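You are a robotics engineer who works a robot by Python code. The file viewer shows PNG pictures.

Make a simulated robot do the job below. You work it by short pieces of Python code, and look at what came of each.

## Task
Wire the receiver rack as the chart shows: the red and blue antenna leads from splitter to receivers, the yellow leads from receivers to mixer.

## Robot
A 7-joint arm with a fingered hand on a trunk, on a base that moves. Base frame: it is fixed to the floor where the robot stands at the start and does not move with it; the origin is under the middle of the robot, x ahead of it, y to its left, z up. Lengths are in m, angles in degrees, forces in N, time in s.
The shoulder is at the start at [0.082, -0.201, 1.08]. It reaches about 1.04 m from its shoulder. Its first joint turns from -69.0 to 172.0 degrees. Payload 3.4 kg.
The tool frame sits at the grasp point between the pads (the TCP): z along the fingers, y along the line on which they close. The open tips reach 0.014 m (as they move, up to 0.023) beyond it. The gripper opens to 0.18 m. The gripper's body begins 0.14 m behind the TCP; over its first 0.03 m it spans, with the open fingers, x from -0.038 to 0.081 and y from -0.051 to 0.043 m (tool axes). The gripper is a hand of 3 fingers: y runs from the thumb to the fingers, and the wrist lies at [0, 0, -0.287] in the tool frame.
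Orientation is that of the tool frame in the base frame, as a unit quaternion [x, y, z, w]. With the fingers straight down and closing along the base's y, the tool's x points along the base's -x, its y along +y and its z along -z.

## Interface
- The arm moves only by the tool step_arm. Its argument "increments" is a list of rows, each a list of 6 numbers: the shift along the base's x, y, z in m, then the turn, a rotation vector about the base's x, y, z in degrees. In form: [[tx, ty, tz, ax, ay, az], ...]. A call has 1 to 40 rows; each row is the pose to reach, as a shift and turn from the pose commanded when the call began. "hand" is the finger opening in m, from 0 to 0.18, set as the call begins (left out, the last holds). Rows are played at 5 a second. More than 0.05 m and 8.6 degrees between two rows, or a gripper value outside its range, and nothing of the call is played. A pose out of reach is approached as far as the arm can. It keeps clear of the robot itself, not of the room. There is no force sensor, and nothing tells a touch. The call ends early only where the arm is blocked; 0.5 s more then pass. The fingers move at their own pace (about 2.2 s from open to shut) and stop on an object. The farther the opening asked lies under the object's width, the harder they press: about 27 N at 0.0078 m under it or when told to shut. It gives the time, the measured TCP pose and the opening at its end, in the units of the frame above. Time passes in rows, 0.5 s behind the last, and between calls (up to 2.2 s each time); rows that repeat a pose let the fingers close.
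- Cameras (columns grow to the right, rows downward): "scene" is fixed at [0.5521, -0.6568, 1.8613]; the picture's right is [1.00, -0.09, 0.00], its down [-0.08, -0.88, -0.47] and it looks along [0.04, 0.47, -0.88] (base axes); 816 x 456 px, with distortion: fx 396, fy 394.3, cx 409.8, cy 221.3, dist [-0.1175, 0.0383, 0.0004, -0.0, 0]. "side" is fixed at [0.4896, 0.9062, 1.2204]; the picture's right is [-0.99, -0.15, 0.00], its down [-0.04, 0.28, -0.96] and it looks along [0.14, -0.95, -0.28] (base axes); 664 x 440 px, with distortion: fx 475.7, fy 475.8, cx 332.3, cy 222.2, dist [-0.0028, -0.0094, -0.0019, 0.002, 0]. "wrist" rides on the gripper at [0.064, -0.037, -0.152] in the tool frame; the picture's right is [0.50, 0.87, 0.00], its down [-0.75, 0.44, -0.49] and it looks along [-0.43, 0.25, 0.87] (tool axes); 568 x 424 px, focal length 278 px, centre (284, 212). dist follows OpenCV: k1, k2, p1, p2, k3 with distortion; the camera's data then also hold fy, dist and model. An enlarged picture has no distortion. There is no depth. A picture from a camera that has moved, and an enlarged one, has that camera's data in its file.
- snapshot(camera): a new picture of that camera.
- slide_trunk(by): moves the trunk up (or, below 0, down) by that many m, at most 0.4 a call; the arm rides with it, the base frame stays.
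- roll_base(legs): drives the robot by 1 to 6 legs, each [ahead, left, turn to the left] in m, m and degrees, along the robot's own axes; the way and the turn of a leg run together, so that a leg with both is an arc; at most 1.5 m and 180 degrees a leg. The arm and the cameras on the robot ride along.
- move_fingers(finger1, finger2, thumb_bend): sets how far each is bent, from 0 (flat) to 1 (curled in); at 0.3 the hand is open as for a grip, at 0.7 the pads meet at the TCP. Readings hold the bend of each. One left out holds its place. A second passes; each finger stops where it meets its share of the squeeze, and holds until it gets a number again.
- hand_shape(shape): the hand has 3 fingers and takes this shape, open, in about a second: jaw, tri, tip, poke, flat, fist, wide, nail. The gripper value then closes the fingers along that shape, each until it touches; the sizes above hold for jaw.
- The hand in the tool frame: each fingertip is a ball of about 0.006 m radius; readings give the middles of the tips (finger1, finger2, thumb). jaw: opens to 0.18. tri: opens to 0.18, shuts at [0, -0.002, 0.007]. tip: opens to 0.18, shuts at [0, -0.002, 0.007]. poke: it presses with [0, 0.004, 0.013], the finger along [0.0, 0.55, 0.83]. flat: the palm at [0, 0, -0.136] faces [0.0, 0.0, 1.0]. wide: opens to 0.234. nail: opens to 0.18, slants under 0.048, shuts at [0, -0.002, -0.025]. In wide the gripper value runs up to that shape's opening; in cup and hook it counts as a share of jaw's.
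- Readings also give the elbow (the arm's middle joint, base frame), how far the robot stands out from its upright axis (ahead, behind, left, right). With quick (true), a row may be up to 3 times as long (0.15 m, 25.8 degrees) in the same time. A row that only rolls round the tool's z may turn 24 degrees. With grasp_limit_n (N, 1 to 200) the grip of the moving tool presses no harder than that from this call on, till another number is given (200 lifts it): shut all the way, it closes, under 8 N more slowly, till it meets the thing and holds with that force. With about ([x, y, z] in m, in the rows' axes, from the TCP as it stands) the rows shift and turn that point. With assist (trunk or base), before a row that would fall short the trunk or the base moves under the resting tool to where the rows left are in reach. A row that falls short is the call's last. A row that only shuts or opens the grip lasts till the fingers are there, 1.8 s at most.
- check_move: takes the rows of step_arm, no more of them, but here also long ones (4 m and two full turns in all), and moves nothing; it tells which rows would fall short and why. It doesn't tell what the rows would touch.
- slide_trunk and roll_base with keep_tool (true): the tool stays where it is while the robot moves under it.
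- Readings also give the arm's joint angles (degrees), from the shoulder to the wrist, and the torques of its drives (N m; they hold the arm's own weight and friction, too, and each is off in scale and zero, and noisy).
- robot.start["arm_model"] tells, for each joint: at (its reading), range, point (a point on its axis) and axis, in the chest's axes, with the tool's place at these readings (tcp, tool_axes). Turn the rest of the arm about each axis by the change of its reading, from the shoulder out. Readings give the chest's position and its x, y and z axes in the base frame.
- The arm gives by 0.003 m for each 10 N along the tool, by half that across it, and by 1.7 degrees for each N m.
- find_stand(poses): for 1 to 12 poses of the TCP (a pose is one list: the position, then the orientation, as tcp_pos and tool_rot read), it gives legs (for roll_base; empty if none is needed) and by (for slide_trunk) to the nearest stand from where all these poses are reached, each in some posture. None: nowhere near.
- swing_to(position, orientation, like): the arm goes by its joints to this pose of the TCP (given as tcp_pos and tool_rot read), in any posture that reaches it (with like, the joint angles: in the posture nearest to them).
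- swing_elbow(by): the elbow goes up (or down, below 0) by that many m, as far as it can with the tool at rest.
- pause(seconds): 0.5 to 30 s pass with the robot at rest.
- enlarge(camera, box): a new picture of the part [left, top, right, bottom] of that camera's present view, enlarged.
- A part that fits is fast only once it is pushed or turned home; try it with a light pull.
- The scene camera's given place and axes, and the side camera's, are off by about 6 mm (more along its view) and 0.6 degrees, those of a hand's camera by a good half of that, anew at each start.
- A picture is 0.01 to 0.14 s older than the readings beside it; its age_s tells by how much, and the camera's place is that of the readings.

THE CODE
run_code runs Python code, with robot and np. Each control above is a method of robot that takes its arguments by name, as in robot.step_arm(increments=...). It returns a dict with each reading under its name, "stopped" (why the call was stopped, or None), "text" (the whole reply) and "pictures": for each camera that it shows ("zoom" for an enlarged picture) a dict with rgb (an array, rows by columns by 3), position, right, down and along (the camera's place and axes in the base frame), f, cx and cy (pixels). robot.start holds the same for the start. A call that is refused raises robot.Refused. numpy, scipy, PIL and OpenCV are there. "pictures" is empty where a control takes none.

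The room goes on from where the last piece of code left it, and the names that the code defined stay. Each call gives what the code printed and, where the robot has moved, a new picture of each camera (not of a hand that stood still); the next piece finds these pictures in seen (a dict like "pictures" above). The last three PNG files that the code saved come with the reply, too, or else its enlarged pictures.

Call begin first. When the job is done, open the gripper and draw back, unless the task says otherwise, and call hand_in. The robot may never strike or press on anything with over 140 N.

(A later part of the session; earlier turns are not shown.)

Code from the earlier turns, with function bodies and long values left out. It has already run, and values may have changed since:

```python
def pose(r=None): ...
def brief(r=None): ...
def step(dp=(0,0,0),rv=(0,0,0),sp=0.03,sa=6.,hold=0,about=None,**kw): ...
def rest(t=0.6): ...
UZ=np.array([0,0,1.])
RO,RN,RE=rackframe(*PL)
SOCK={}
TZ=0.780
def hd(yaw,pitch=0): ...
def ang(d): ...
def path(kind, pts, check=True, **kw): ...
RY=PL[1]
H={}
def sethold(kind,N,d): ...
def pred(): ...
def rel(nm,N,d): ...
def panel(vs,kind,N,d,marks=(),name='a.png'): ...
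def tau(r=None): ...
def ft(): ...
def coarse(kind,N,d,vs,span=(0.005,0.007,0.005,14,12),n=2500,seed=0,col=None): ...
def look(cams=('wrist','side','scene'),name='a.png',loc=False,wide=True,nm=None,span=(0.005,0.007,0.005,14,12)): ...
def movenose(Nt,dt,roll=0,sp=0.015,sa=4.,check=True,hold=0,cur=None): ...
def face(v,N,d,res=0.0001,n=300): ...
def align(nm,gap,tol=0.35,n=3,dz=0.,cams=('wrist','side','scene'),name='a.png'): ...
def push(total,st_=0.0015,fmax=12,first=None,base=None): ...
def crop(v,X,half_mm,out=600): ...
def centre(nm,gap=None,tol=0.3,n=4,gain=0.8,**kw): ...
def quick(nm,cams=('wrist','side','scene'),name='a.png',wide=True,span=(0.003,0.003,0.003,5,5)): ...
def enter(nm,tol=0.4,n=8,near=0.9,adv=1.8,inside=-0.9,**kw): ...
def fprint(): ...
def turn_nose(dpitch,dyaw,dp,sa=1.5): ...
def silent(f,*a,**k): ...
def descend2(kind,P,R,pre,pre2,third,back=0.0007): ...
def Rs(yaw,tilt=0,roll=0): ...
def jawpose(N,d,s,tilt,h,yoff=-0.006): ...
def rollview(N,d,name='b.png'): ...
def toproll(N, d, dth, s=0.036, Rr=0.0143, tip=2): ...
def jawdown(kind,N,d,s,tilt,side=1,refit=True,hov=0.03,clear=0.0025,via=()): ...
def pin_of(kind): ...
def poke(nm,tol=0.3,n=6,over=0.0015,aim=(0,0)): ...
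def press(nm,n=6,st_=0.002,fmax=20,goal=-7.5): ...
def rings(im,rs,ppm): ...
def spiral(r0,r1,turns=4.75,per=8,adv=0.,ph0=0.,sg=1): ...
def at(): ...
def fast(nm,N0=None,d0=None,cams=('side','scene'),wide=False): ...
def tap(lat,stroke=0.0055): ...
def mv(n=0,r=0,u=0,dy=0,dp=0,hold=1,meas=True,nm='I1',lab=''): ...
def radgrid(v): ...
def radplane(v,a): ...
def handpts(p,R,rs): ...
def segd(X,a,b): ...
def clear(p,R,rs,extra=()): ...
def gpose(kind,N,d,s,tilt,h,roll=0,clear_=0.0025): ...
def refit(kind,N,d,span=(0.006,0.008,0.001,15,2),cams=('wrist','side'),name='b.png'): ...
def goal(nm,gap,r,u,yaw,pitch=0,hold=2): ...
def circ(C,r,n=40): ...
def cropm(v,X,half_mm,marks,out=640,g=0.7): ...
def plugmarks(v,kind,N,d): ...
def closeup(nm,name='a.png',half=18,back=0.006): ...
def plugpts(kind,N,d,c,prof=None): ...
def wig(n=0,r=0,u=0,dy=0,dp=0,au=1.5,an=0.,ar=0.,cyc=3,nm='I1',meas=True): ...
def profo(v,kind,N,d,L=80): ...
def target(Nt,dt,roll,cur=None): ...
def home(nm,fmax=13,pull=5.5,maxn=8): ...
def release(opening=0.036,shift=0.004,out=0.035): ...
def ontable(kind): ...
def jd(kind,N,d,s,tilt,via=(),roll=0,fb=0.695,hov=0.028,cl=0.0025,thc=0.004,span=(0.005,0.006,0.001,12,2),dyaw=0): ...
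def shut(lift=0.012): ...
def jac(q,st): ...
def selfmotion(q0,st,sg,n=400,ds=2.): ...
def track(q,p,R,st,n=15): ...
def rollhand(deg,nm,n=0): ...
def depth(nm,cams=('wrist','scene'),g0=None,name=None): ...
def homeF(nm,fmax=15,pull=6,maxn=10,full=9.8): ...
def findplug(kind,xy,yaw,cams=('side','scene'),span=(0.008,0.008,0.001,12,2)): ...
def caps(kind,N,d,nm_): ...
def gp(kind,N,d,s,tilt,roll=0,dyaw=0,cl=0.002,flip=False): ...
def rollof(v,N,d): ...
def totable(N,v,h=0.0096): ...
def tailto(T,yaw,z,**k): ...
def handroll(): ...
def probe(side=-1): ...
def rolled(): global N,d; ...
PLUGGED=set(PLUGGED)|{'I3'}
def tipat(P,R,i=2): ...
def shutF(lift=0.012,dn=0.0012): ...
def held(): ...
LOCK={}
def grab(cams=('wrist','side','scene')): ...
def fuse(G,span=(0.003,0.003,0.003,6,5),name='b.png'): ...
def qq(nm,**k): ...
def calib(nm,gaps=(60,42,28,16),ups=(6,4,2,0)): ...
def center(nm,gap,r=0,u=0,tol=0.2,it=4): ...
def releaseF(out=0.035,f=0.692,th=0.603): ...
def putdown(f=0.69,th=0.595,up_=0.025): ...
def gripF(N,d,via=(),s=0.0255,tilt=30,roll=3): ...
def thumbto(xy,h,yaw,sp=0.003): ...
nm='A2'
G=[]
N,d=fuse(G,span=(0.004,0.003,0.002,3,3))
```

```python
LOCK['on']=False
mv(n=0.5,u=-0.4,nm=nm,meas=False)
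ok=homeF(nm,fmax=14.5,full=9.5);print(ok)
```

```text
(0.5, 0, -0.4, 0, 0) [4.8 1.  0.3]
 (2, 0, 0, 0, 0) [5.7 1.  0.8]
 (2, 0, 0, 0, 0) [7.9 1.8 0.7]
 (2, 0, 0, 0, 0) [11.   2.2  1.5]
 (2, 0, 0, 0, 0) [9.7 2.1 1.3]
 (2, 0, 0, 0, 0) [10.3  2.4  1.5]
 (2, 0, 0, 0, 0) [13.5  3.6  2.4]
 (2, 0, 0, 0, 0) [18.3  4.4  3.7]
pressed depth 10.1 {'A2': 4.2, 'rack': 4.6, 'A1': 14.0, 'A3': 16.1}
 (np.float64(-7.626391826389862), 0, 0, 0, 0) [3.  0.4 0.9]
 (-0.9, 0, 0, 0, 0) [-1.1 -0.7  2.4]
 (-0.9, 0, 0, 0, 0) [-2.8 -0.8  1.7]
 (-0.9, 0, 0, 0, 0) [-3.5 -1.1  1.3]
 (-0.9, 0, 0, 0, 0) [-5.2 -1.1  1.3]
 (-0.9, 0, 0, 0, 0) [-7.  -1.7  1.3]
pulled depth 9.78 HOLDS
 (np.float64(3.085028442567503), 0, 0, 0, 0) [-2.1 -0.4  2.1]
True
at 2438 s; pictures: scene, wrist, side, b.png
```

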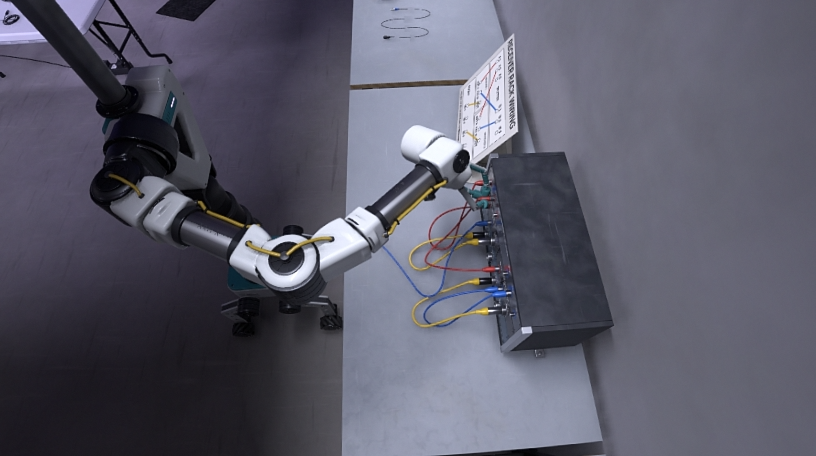

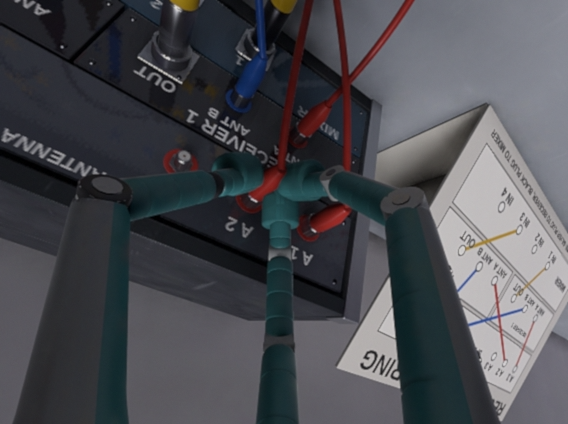

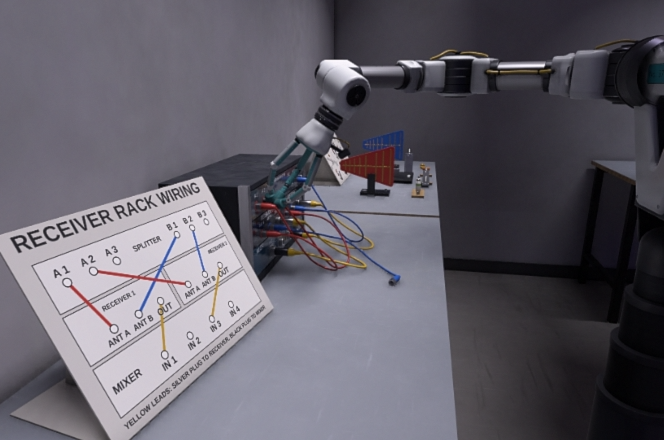

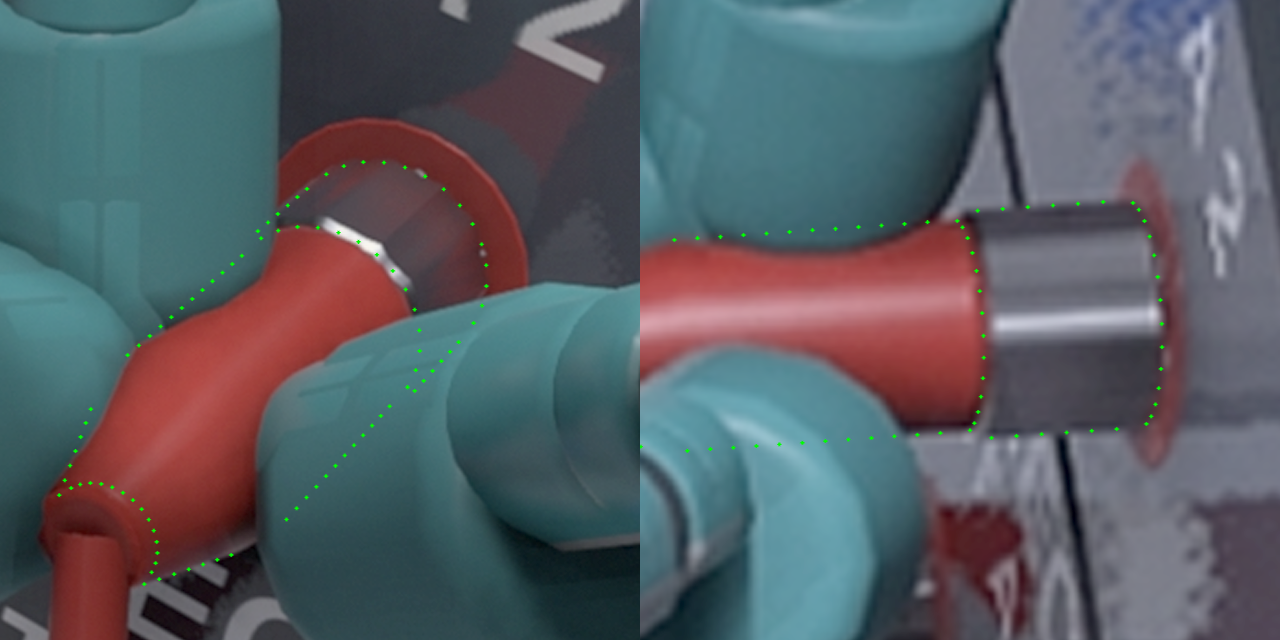

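```python
mv(n=1.2,u=0.4,nm=nm,meas=False)
releaseF();PLUGGED.add('A2')
step(-RN*0.02+UZ*0.02,sp=0.008);fprint();rest()
print(depth(nm,cams=('wrist','scene'),name='a.png'))
step([-0.04,0,0.02],sp=0.012)
path('0',[([0.60,-0.12,1.0],Rs(25,26,0)),([0.52,-0.13,0.92],Rs(70,25,0))]);rest();brief()
N,d,vs=findplug('F',(0.508,-0.112),75,cams=('side','wrist'),span=(0.012,0.012,0.001,15,2));panel(vs,'F',N,d,[],'b.png');print(N,ang(d))
```

```text
(1.2, 0, 0.4, 0, 0) [1.9 0.2 1.5]
  t 2440.2 [0.69, 0.69, 0.59] [[6.9, 4.2, 7.9], [-7.3, 4.0, 7.6], [0.1, -26.2, 4.3]] pair 31.4 h [180.1 188.1 185.5]
   F(back,right,up) [-0.8 -0.3 -0.6] [[0.0069, 0.0042, 0.0079], [0.0001, -0.0262, 0.0043]]
   F(back,right,up) [0.3 0.5 0.6] [[0.0069, 0.0042, 0.0079], [0.0003, -0.0276, 0.007]]
   F(back,right,up) [-0.8 -0.2 -0.4] [[0.0069, 0.0042, 0.0079], [-0.0001, -0.0294, 0.0073]]
   F(back,right,up) [-0.5 -0.1  0.1] [[0.0069, 0.0042, 0.0079], [-0.0001, -0.0294, 0.0073]]
10.1
t 2450.6 tcp [0.5206, -0.1312, 0.9198] q [84.9, 59.4, -91.5, 104.9, -84.6, 61.1, 62.6] bend [0.69, 0.69, 0.6] stopped None
fit N [ 0.5103 -0.1106  0.7863] yaw,pitch [66.9 -0.2] sd [0.05 0.06 0.07 0.13 0.15] n [50, 51] inl 85
[ 0.5103 -0.1106  0.7863] (np.float64(66.89491164439346), np.float64(-0.20045471562292846))
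at 2451 s; pictures: scene, wrist, side, a.png, b.png
```

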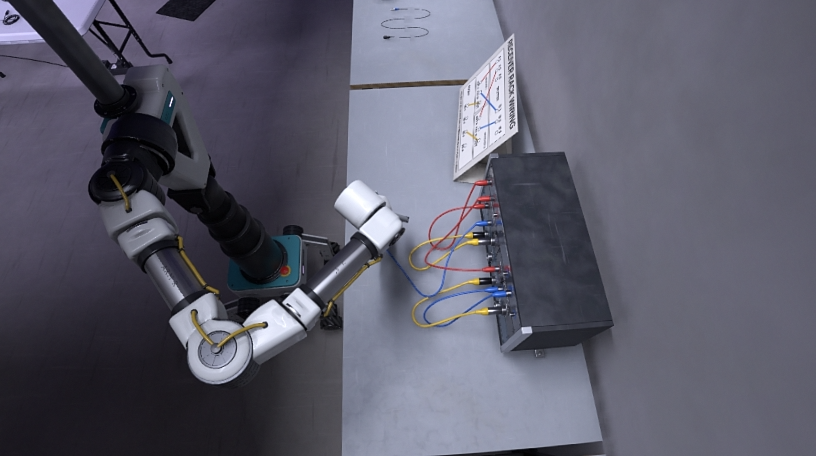

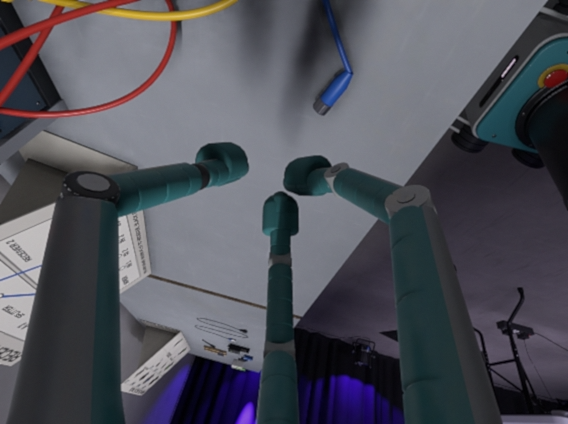

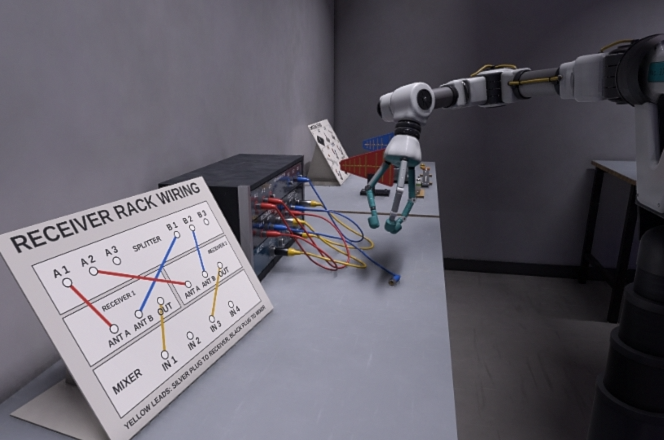

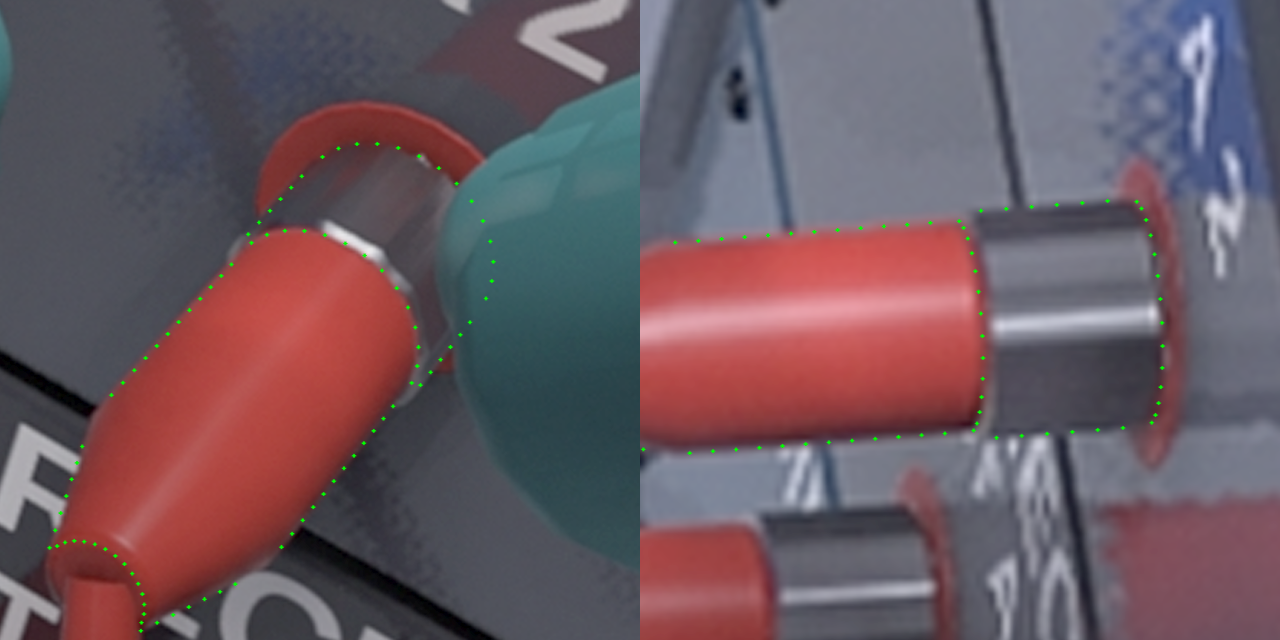

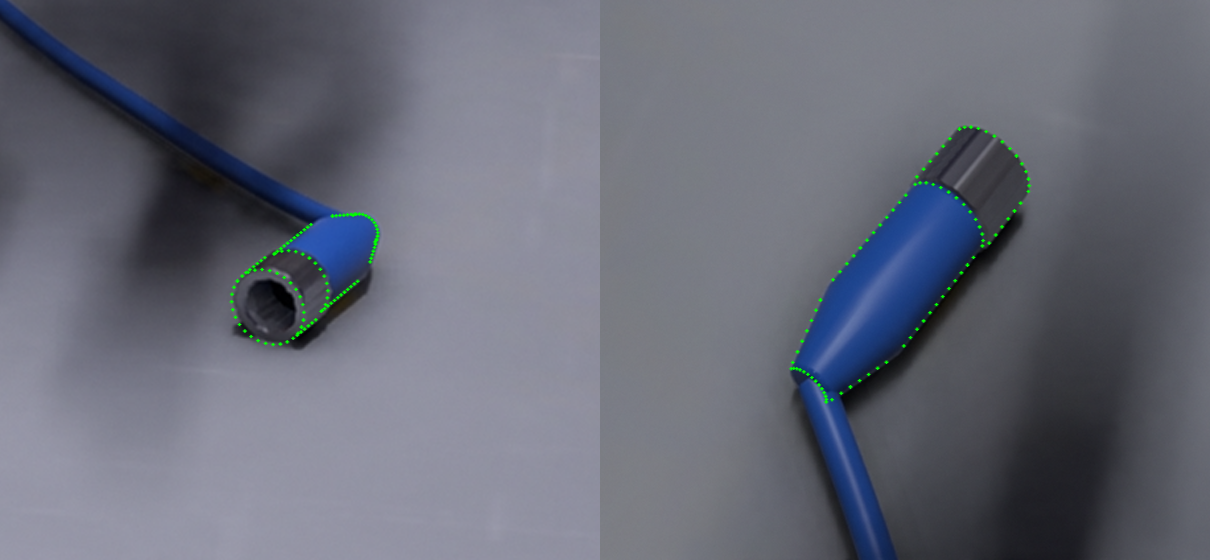

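```python
N[2]=TZ+0.0078
r=gripF(N,hd(ang(d)[0]),s=0.025);print(r);held();brief()
```

```text
t 2454.2 tcp [0.4891, -0.1323, 0.8273] q [74.8, 62.9, -95.9, 105.9, -86.6, 45.8, 60.4] bend [0.7, 0.7, 0.6] stopped None
fit N [ 0.5098 -0.1124  0.7885] yaw,pitch [67.3 -1.2] sd [0.14 0.46 0.35 0.13 0.28] n [69] inl 75
down 5.6 F [0.1 0.5 2.1] tips h [ 6.6 11.6  7.4]
fit N [ 0.5096 -0.112   0.788 ] yaw,pitch [67.1 -1. ] sd [0.12 0.44 0.25 0.12 0.21] n [72] inl 76
  tips (s,left,up) f1 [35.2, 17.2, -0.8] f2 [21.1, 16.0, 5.0] th [25.6, -15.6, -0.0] rel tilt 31.1 t 2462.5
  t 2462.5 [0.69, 0.7, 0.6] [[9.4, 4.2, 4.7], [-5.7, 3.3, 6.9], [0.0, -28.6, 7.4]] pair 34.2 h [ 7.8 13.4  8.4]
  t 2464.2 [0.71, 0.71, 0.63] [[3.7, 3.8, 6.2], [-2.4, 2.6, 8.1], [-0.6, -16.7, 5.5]] pair 21.0 h [7.3 8.6 9. ]
fit N [ 0.5105 -0.11    0.7989] yaw,pitch [59.4 -0.2] sd [0.07 0.11 0.08 0.22 0.35] n [20, 28] inl 43
  tips (s,left,up) f1 [34.2, 10.8, 0.4] f2 [27.9, 10.4, 1.8] th [29.2, -11.2, 2.0] rel tilt 29.6 t 2466.7
  t 2466.7 [0.71, 0.7, 0.63] [[3.7, 3.8, 6.2], [-2.4, 2.6, 8.1], [0.6, -18.6, 4.8]] pair 22.7 h [19.5 20.9 21. ]
(array([ 0.5105, -0.11  ,  0.7989]), array([ 0.5096,  0.8604, -0.0034]))
   pair 21.8 t 
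t 2466.7 tcp [0.4876, -0.1355, 0.8065] q [72.2, 62.6, -95.8, 104.1, -86.1, 44.2, 57.4] bend [0.71, 0.7, 0.63] stopped None
at 2467 s; pictures: scene, wrist, side, b.png, a.png
```

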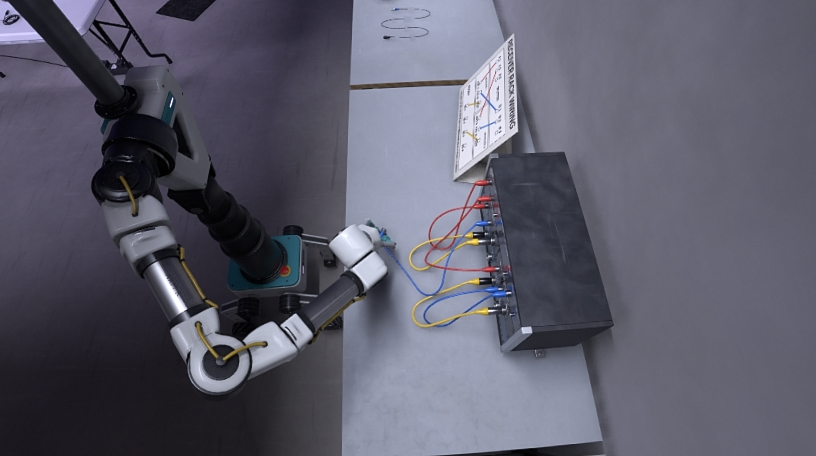

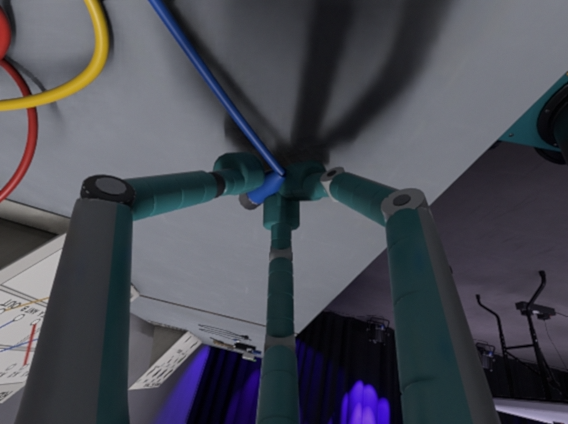

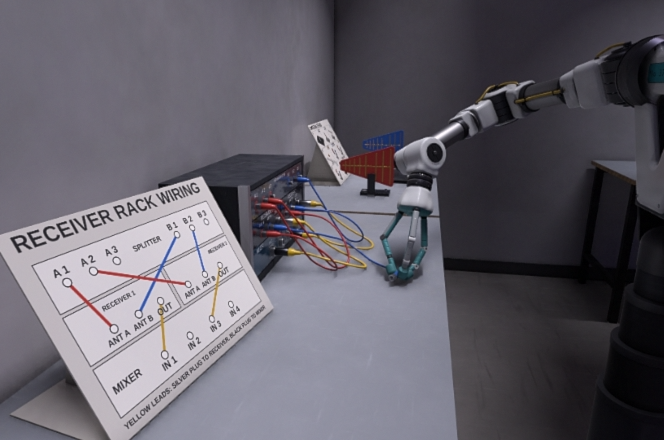

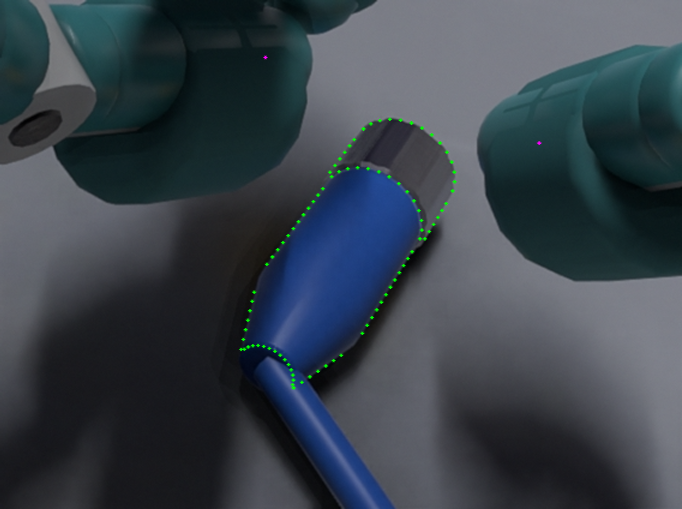

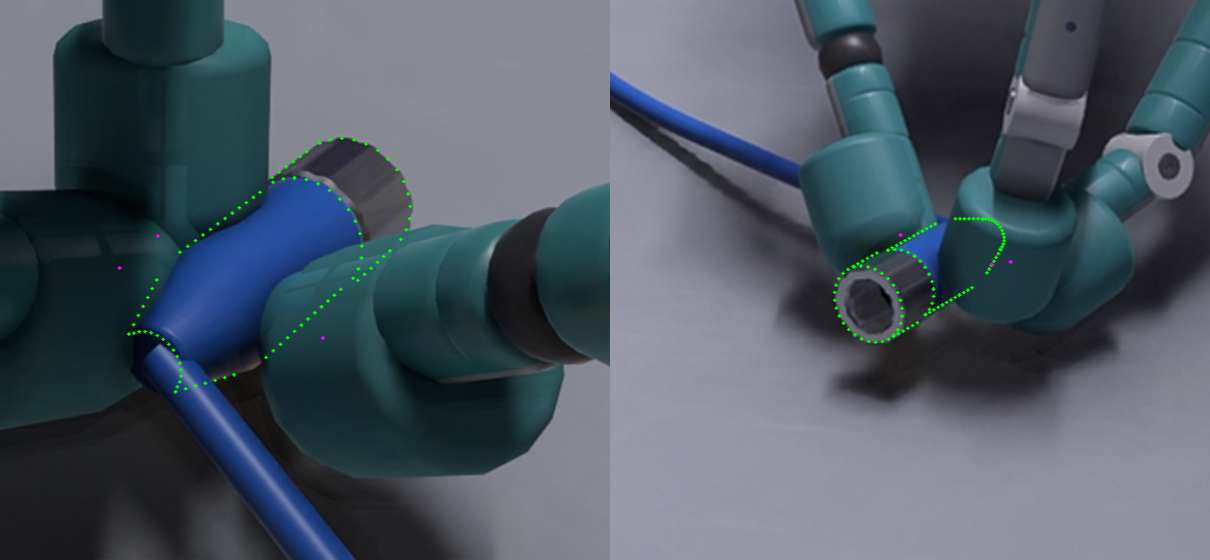

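```python
T=(pred()[0]-pred()[1]*0.044)[:2]
tailto(T,90,0.800,sp=0.008,sa=4);held()
N,d=putdown()
N,d=refit('F',N,d,span=(0.008,0.008,0.001,15,2));print(N,ang(d))
N[2]=TZ+0.0078
r=gripF(N,hd(ang(d)[0]),s=0.0235);print(r);held();brief()
```

```text
pair 21.8 t 
down 7.2 F [ 0.  -0.1  3.2] tips h [ 8.1 10.1  9.8]
fit N [ 0.4922 -0.1011  0.7865] yaw,pitch [87.2  0.1] sd [0.07 0.08 0.08 0.16 0.15] n [58, 24] inl 65
[ 0.4922 -0.1011  0.7865] (np.float64(87.22110289628706), np.float64(0.09197588718257675))
t 2482.1 tcp [0.4773, -0.129, 0.8257] q [73.7, 59.2, -94.1, 98.5, -75.3, 55.5, 32.6] bend [0.7, 0.7, 0.6] stopped None
fit N [ 0.4913 -0.1045  0.7891] yaw,pitch [87.5 -1.3] sd [0.06 0.44 0.32 0.12 0.27] n [73] inl 78
down 4.8 F [1.  0.5 2.2] tips h [ 8.5 13.4  9.2]
fit N [ 0.4922 -0.1042  0.788 ] yaw,pitch [87.4 -1.1] sd [0.07 0.48 0.27 0.13 0.22] n [70] inl 76
  tips (s,left,up) f1 [30.0, 14.4, 0.5] f2 [19.7, 14.7, 5.6] th [24.5, -17.5, 0.0] rel tilt 30.9 t 2489.4
  t 2489.4 [0.7, 0.7, 0.61] [[5.5, 2.9, 5.8], [-5.9, 3.4, 6.7], [0.3, -29.0, 7.7]] pair 32.4 h [ 9.  13.9  8.4]
  t 2491.0 [0.71, 0.7, 0.63] [[1.0, 2.7, 7.0], [-4.1, 2.3, 7.1], [0.0, -17.7, 5.6]] pair 20.5 h [ 7.8 10.2  8.5]
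fit N [ 0.4895 -0.1025  0.7982] yaw,pitch [85.5  0.5] sd [0.07 0.14 0.07 0.23 0.16] n [7, 33] inl 42
  tips (s,left,up) f1 [27.2, 10.9, 1.6] f2 [22.7, 10.6, 4.0] th [26.3, -9.5, 2.3] rel tilt 29.1 t 2493.5
  t 2493.5 [0.71, 0.7, 0.63] [[1.0, 2.7, 7.0], [-4.1, 2.3, 7.1], [0.0, -17.7, 5.6]] pair 20.5 h [19.6 22.  20.3]
(array([ 0.4895, -0.1025,  0.7982]), array([0.0783, 0.9969, 0.0093]))
   pair 20.2 t 
t 2493.5 tcp [0.4794, -0.1315, 0.806] q [72.6, 58.8, -95.7, 97.0, -75.0, 53.1, 30.4] bend [0.71, 0.7, 0.63] stopped None
at 2494 s; pictures: scene, wrist, side, b.png, a.png
```

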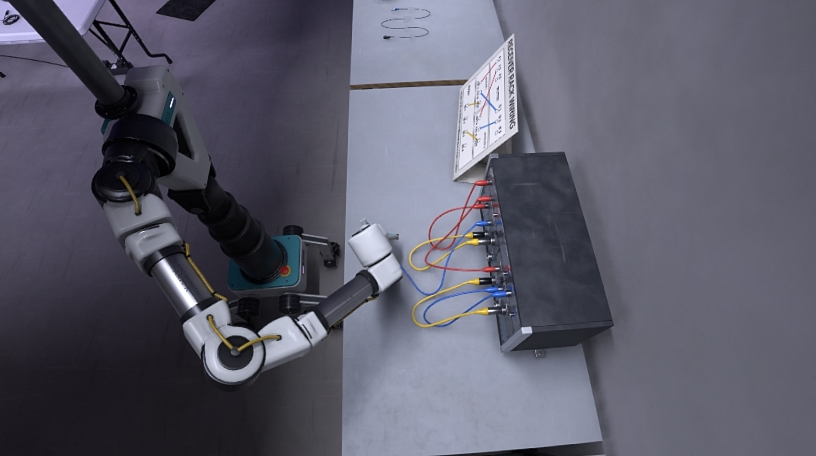

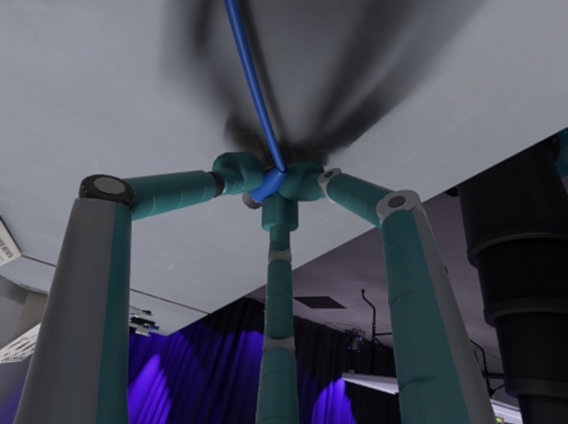

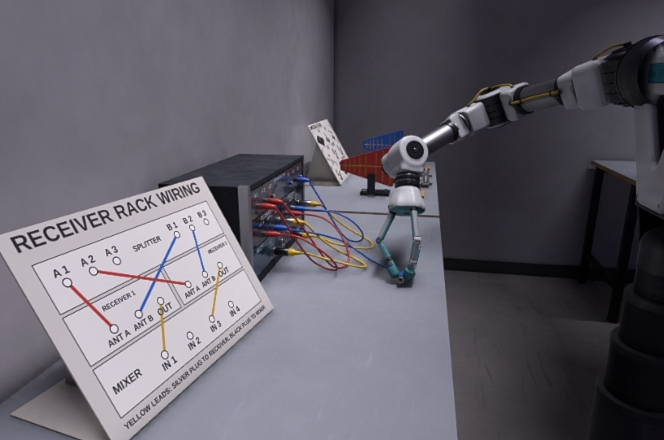

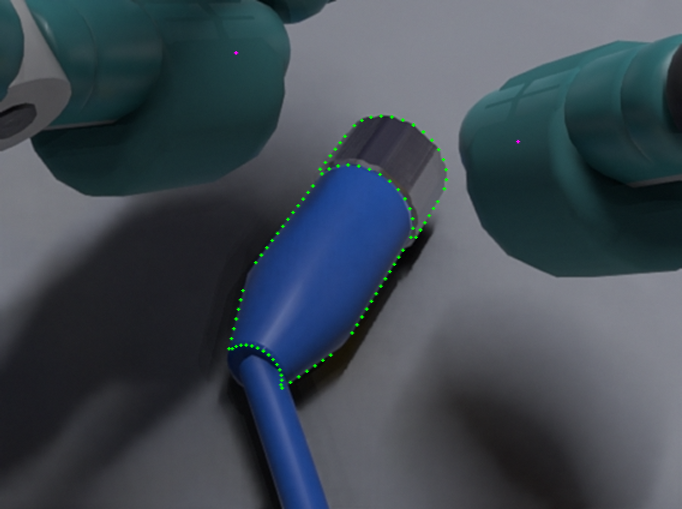

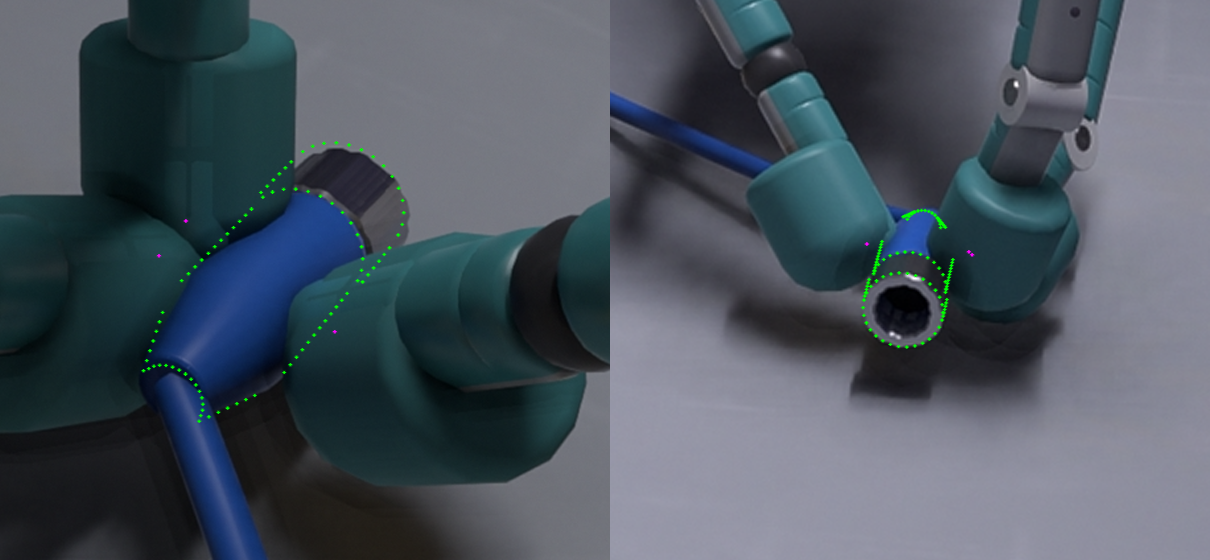

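```python
nm='B1'
tailto((0.50,-0.17),85,0.87,sp=0.010,sa=5);held()
tailto((0.58,-0.30),70,0.985,sp=0.010,sa=5);held();rest();brief()
```

```text
pair 20.2 t 
   pair 20.2 t 
t 2501.6 tcp [0.5775, -0.2859, 0.9917] q [86.6, 67.0, -86.4, 83.6, -65.9, 74.7, 30.9] bend [0.71, 0.7, 0.63] stopped None
at 2502 s; pictures: scene, wrist, side
```

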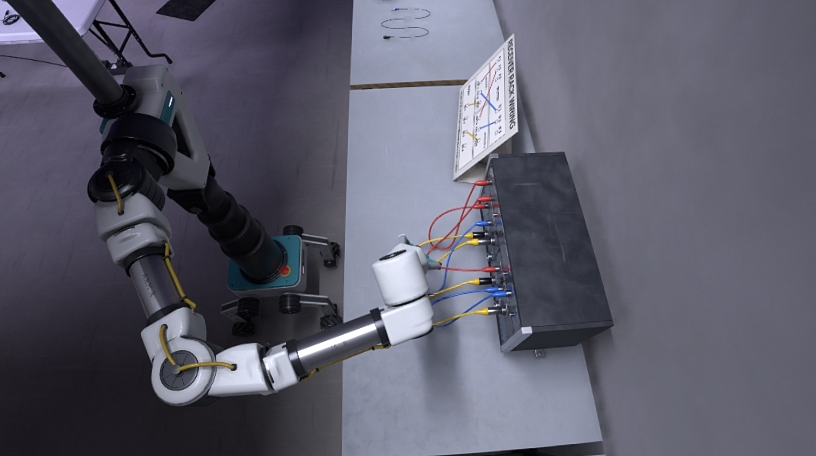

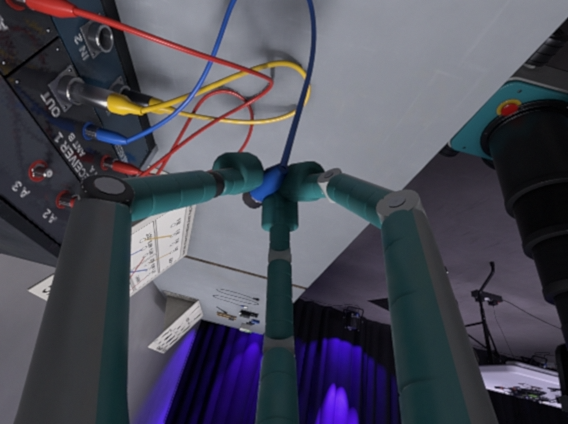

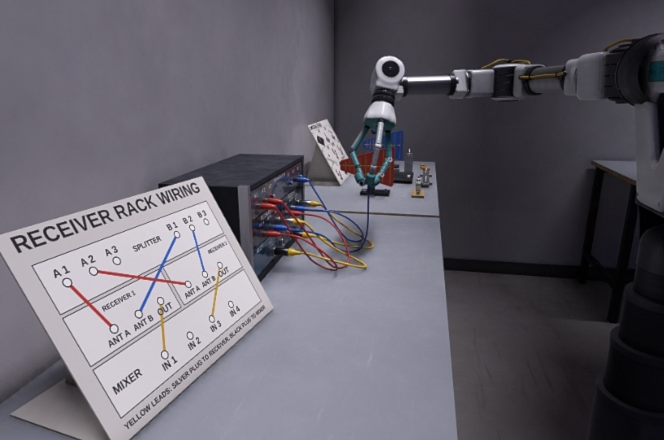

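```python
tailto((0.63,-0.33),RY,0.985,sp=0.010,sa=5);held()
print(handroll())
for ro in(-15,-10,-5,0): print(ro,clear(*target(SOCK[nm]+RN*0.0105,hd(RY),ro),(0.003,0.005,0.018)),clear(*target(SOCK[nm]+RN*0.0105,hd(RY),ro),(0.009,0.009,0.028)))
LOCK['on']=False
G=[]
for g,u in zip((75,58,42),(12,8,4)):
    N,d=pred();step(SOCK[nm]-RN*g*1e-3+UZ*u*1e-3-N,sp=0.008,hold=1);G.append(grab())
H['G']=G;N,d=fuse(G,span=(0.003,0.002,0.002,3,3));print(rel(nm,N,d));held()
```

```text
pair 20.2 t 
2.8
-15 {'B1': 3.3, 'rack': 4.1, 'B2': 11.5, 'B2c': 16.2} {'rack': 1.1, 'B1': 3.9, 'B2': 4.1, 'B2c': 9.1}
-10 {'B1': 3.3, 'rack': 4.1, 'B2': 9.8, 'B2c': 14.6} {'rack': 1.1, 'B2': 1.5, 'B1': 3.9, 'B2c': 6.7}
-5 {'B1': 3.3, 'rack': 4.1, 'B2': 8.2, 'B2c': 12.6} {'B2': -0.7, 'rack': 1.1, 'B1': 3.9, 'B2c': 4.6}
0 {'B1': 3.3, 'rack': 4.1, 'B2': 6.2, 'B2c': 10.4} {'B2': -2.5, 'rack': 1.1, 'B2c': 2.5, 'B1': 3.9}
fit N [ 0.7473 -0.3405  0.9669] yaw,pitch [-4.9 -1.3] sd [0.04 0.06 0.06 0.1  0.13] n [22, 13, 44, 19, 10, 42, 23, 10, 38] inl 153
  tips (s,left,up) f1 [28.0, 12.8, 1.3] f2 [23.5, 12.6, 3.8] th [26.3, -7.6, 2.1] rel tilt 30.2 t 2512.8
{'right': np.float64(1.69), 'up': np.float64(3.56), 'gap': np.float64(42.14), 'yaw': np.float64(-2.6), 'pitch': np.float64(-1.3)}
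   pair 20.2 t
at 2513 s; pictures: scene, wrist, side, b.png
```

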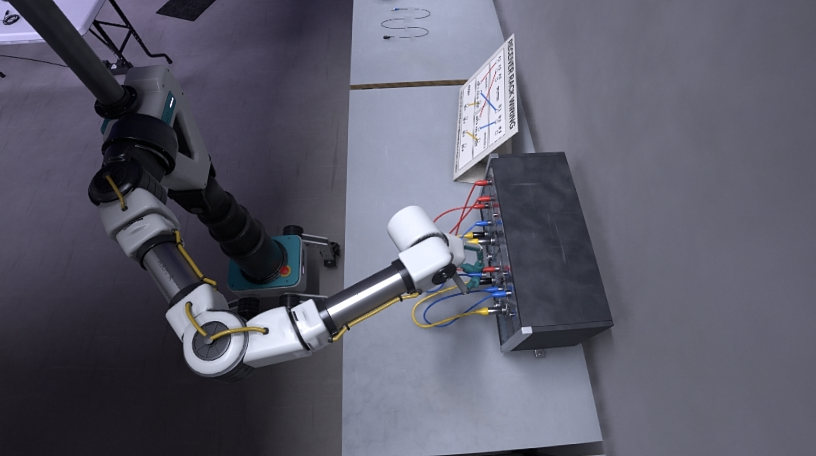

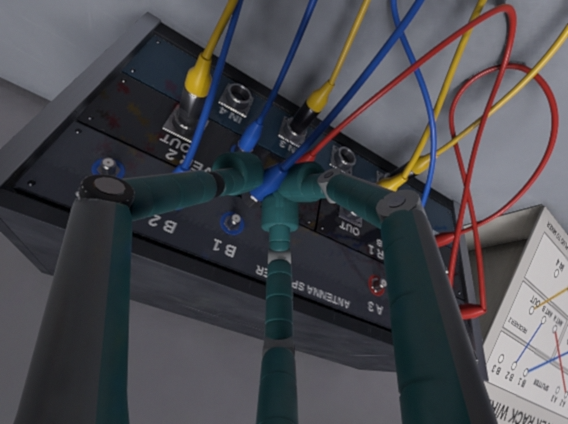

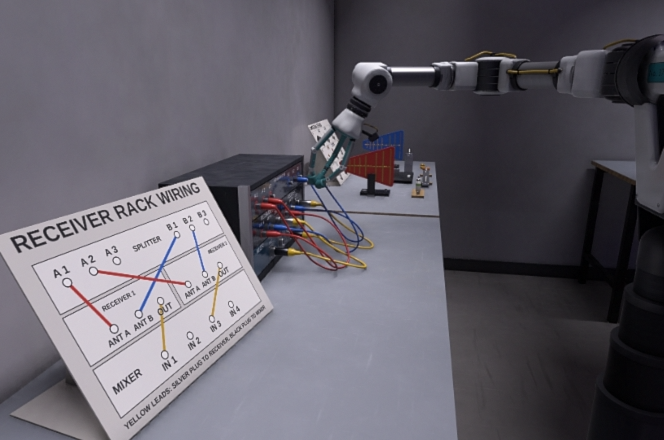

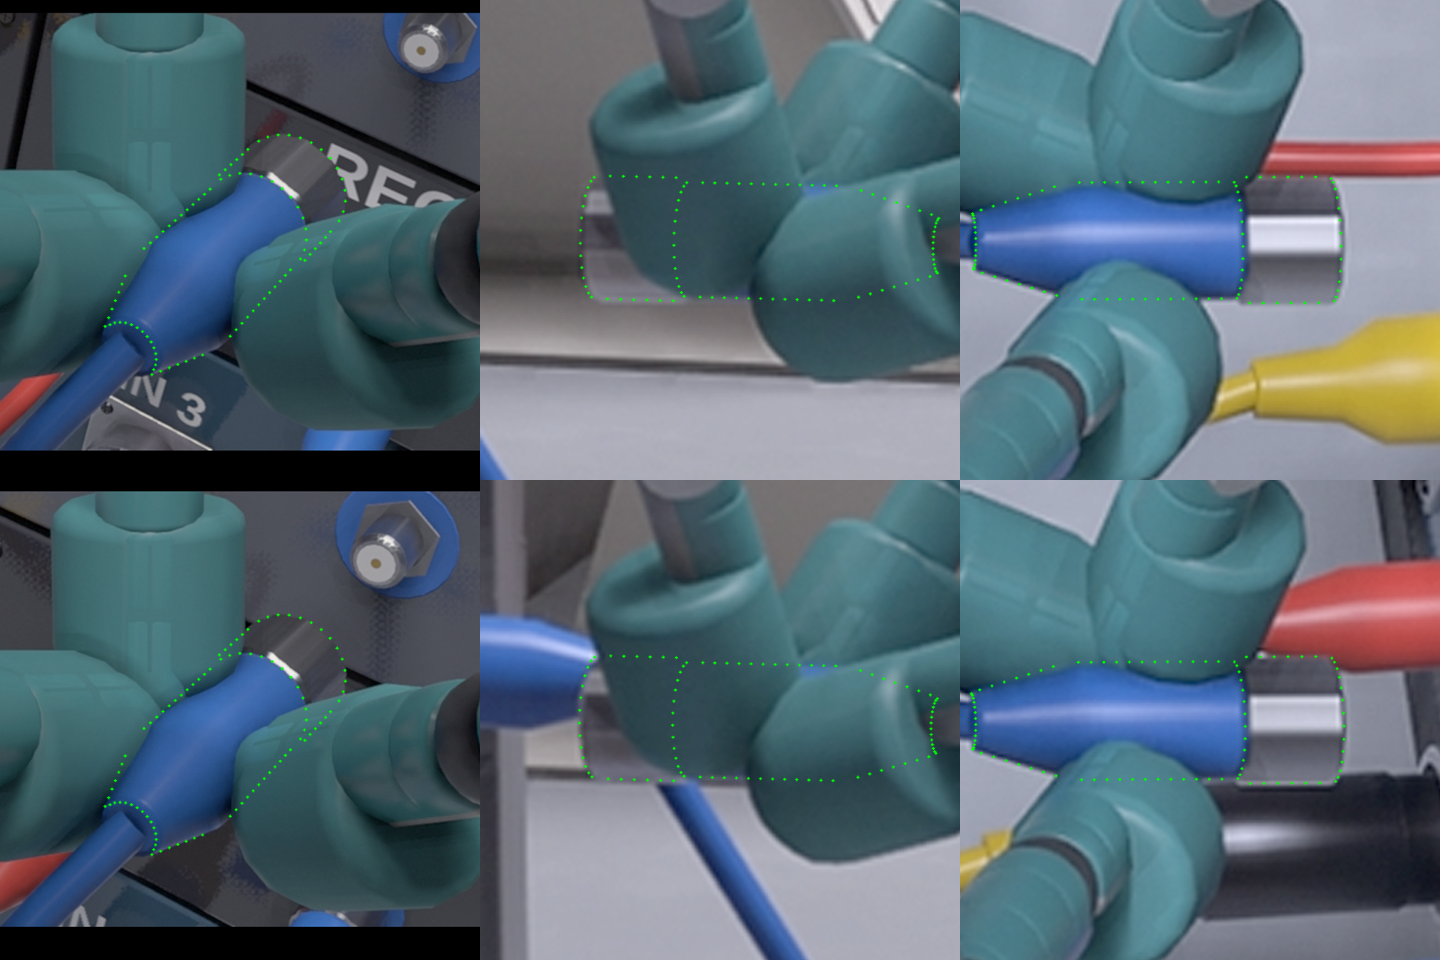

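```python
H['t0']=tau()
Nt=SOCK[nm]-RN*0.034+UZ*0.002
movenose(Nt,hd(RY,0.3),roll=-17,sp=0.004,sa=3,hold=1,cur=H['last']);sethold('F',Nt,hd(RY,0.3));qq(nm)
goal(nm,18,-0.2,0.5,0,pitch=0.3);
e=goal(nm,7,-0.2,0.2,0,pitch=0.3); fprint();H['t0']=tau()
center(nm,2,r=-0.2,u=0.2,tol=.3,it=1); center(nm,0.7,r=-0.2,u=0.2,tol=.3,it=1)
closeup(nm,'b.png',half=14,back=0.002);print(clear(*pose(),(0.003,0.005,0.018)),handroll());brief()
```

```text
L {'right': 0.24, 'up': 1.3, 'gap': 34.01, 'yaw': 0.1, 'pitch': 0.1}
goal (18, -0.2, 0.5, 0)  L {'right': -1.0, 'up': -0.16, 'gap': 17.66, 'yaw': 0.1, 'pitch': 0.5}
goal (7, -0.2, 0.2, 0)  L {'right': 0.37, 'up': 0.34, 'gap': 6.91, 'yaw': -0.2, 'pitch': 0.3}
   F(back,right,up) [-0.4 -0.9 -1.5] [[0.001, 0.0027, 0.007], [0.0, -0.0177, 0.0056]]
 (np.float64(4.91), np.float64(-0.57), np.float64(-0.14), 0, 0) [-0.1  0.4 -0.3]  L {'right': -0.39, 'up': 0.55, 'gap': 2.08, 'yaw': -0.2, 'pitch': 0.3}
 (np.float64(1.38), np.float64(0.19), np.float64(-0.35), 0, 0) [0.6 0.4 0.5]  L {'right': -0.27, 'up': -0.14, 'gap': 0.7, 'yaw': -0.2, 'pitch': 0.3}
{'B1': 13.3, 'B2': 13.7, 'rack': 16.6, 'B2c': 17.6} -14.5
t 2523.1 tcp [0.7588, -0.3285, 0.9694] q [95.5, 47.1, -95.1, 76.5, -114.3, 68.6, 119.4] bend [0.71, 0.7, 0.63] stopped None
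at 2523 s; pictures: scene, wrist, side, b.png
```

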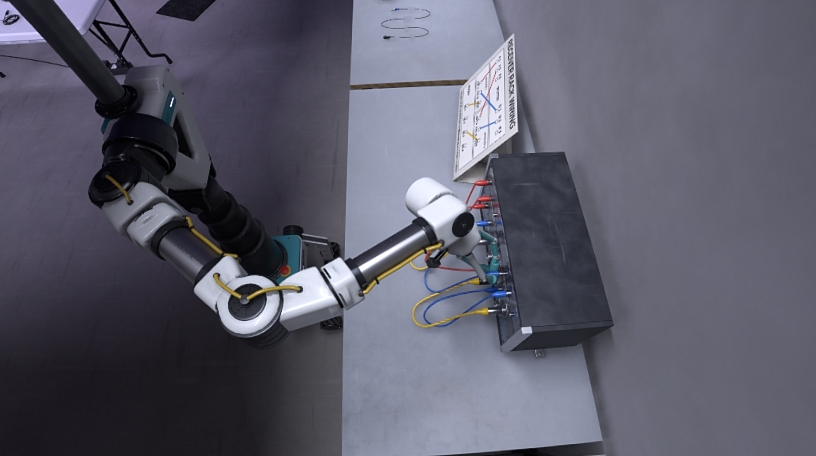

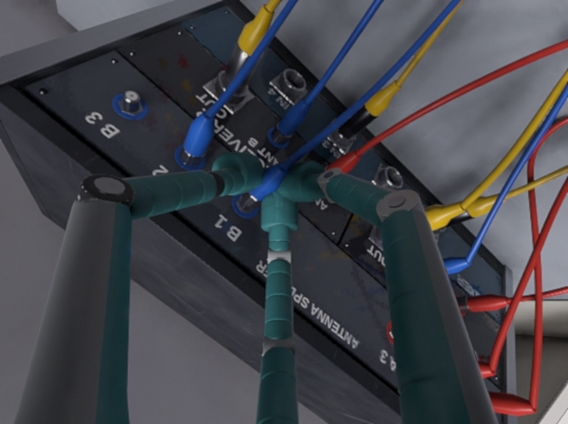

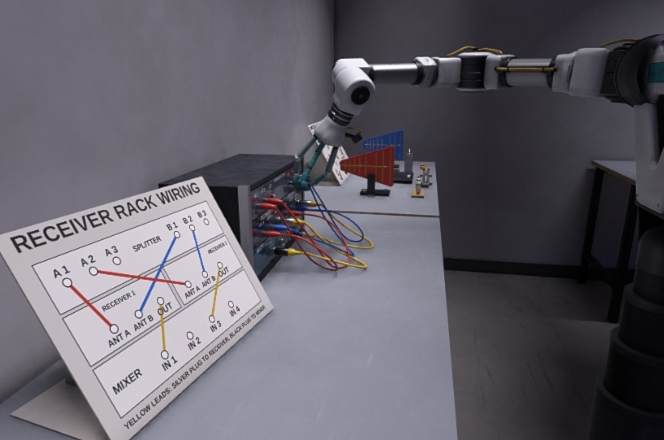

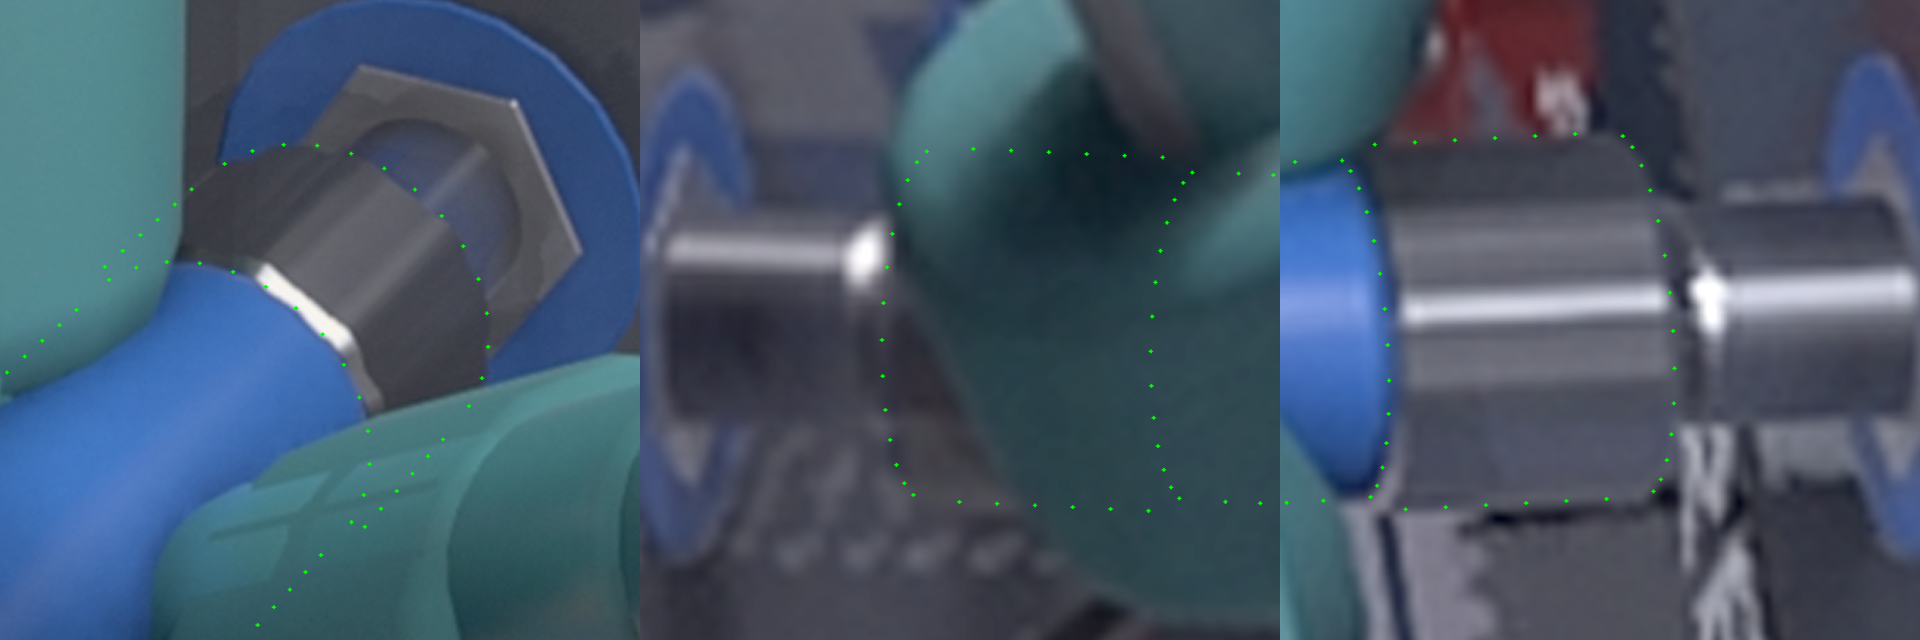

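```python
mv(n=0.7,u=0.3,r=0.3,nm=nm)
for i in range(3):
    e=mv(n=1.5,nm=nm)
    if silent(fprint)[0]>7: break
closeup(nm,'b.png',half=14,back=0.002)
```

```text
(0.7, 0.3, 0.3, 0, 0) [-0.2  0.3 -0.4]  L {'right': -0.15, 'up': 0.47, 'gap': 0.17, 'yaw': -0.2, 'pitch': 0.3}
 (1.5, 0, 0, 0, 0) [ 0.9  0.1 -0.3]  L {'right': -0.12, 'up': 0.67, 'gap': -0.94, 'yaw': -0.2, 'pitch': 0.3}
 (1.5, 0, 0, 0, 0) [1.6 0.1 0.3]  L {'right': -0.1, 'up': 0.42, 'gap': -2.52, 'yaw': -0.2, 'pitch': 0.3}
 (1.5, 0, 0, 0, 0) [3.4 0.1 0.4]  L {'right': -0.29, 'up': 0.73, 'gap': -3.17, 'yaw': -0.2, 'pitch': 0.2}
at 2529 s; pictures: scene, wrist, side, b.png
```

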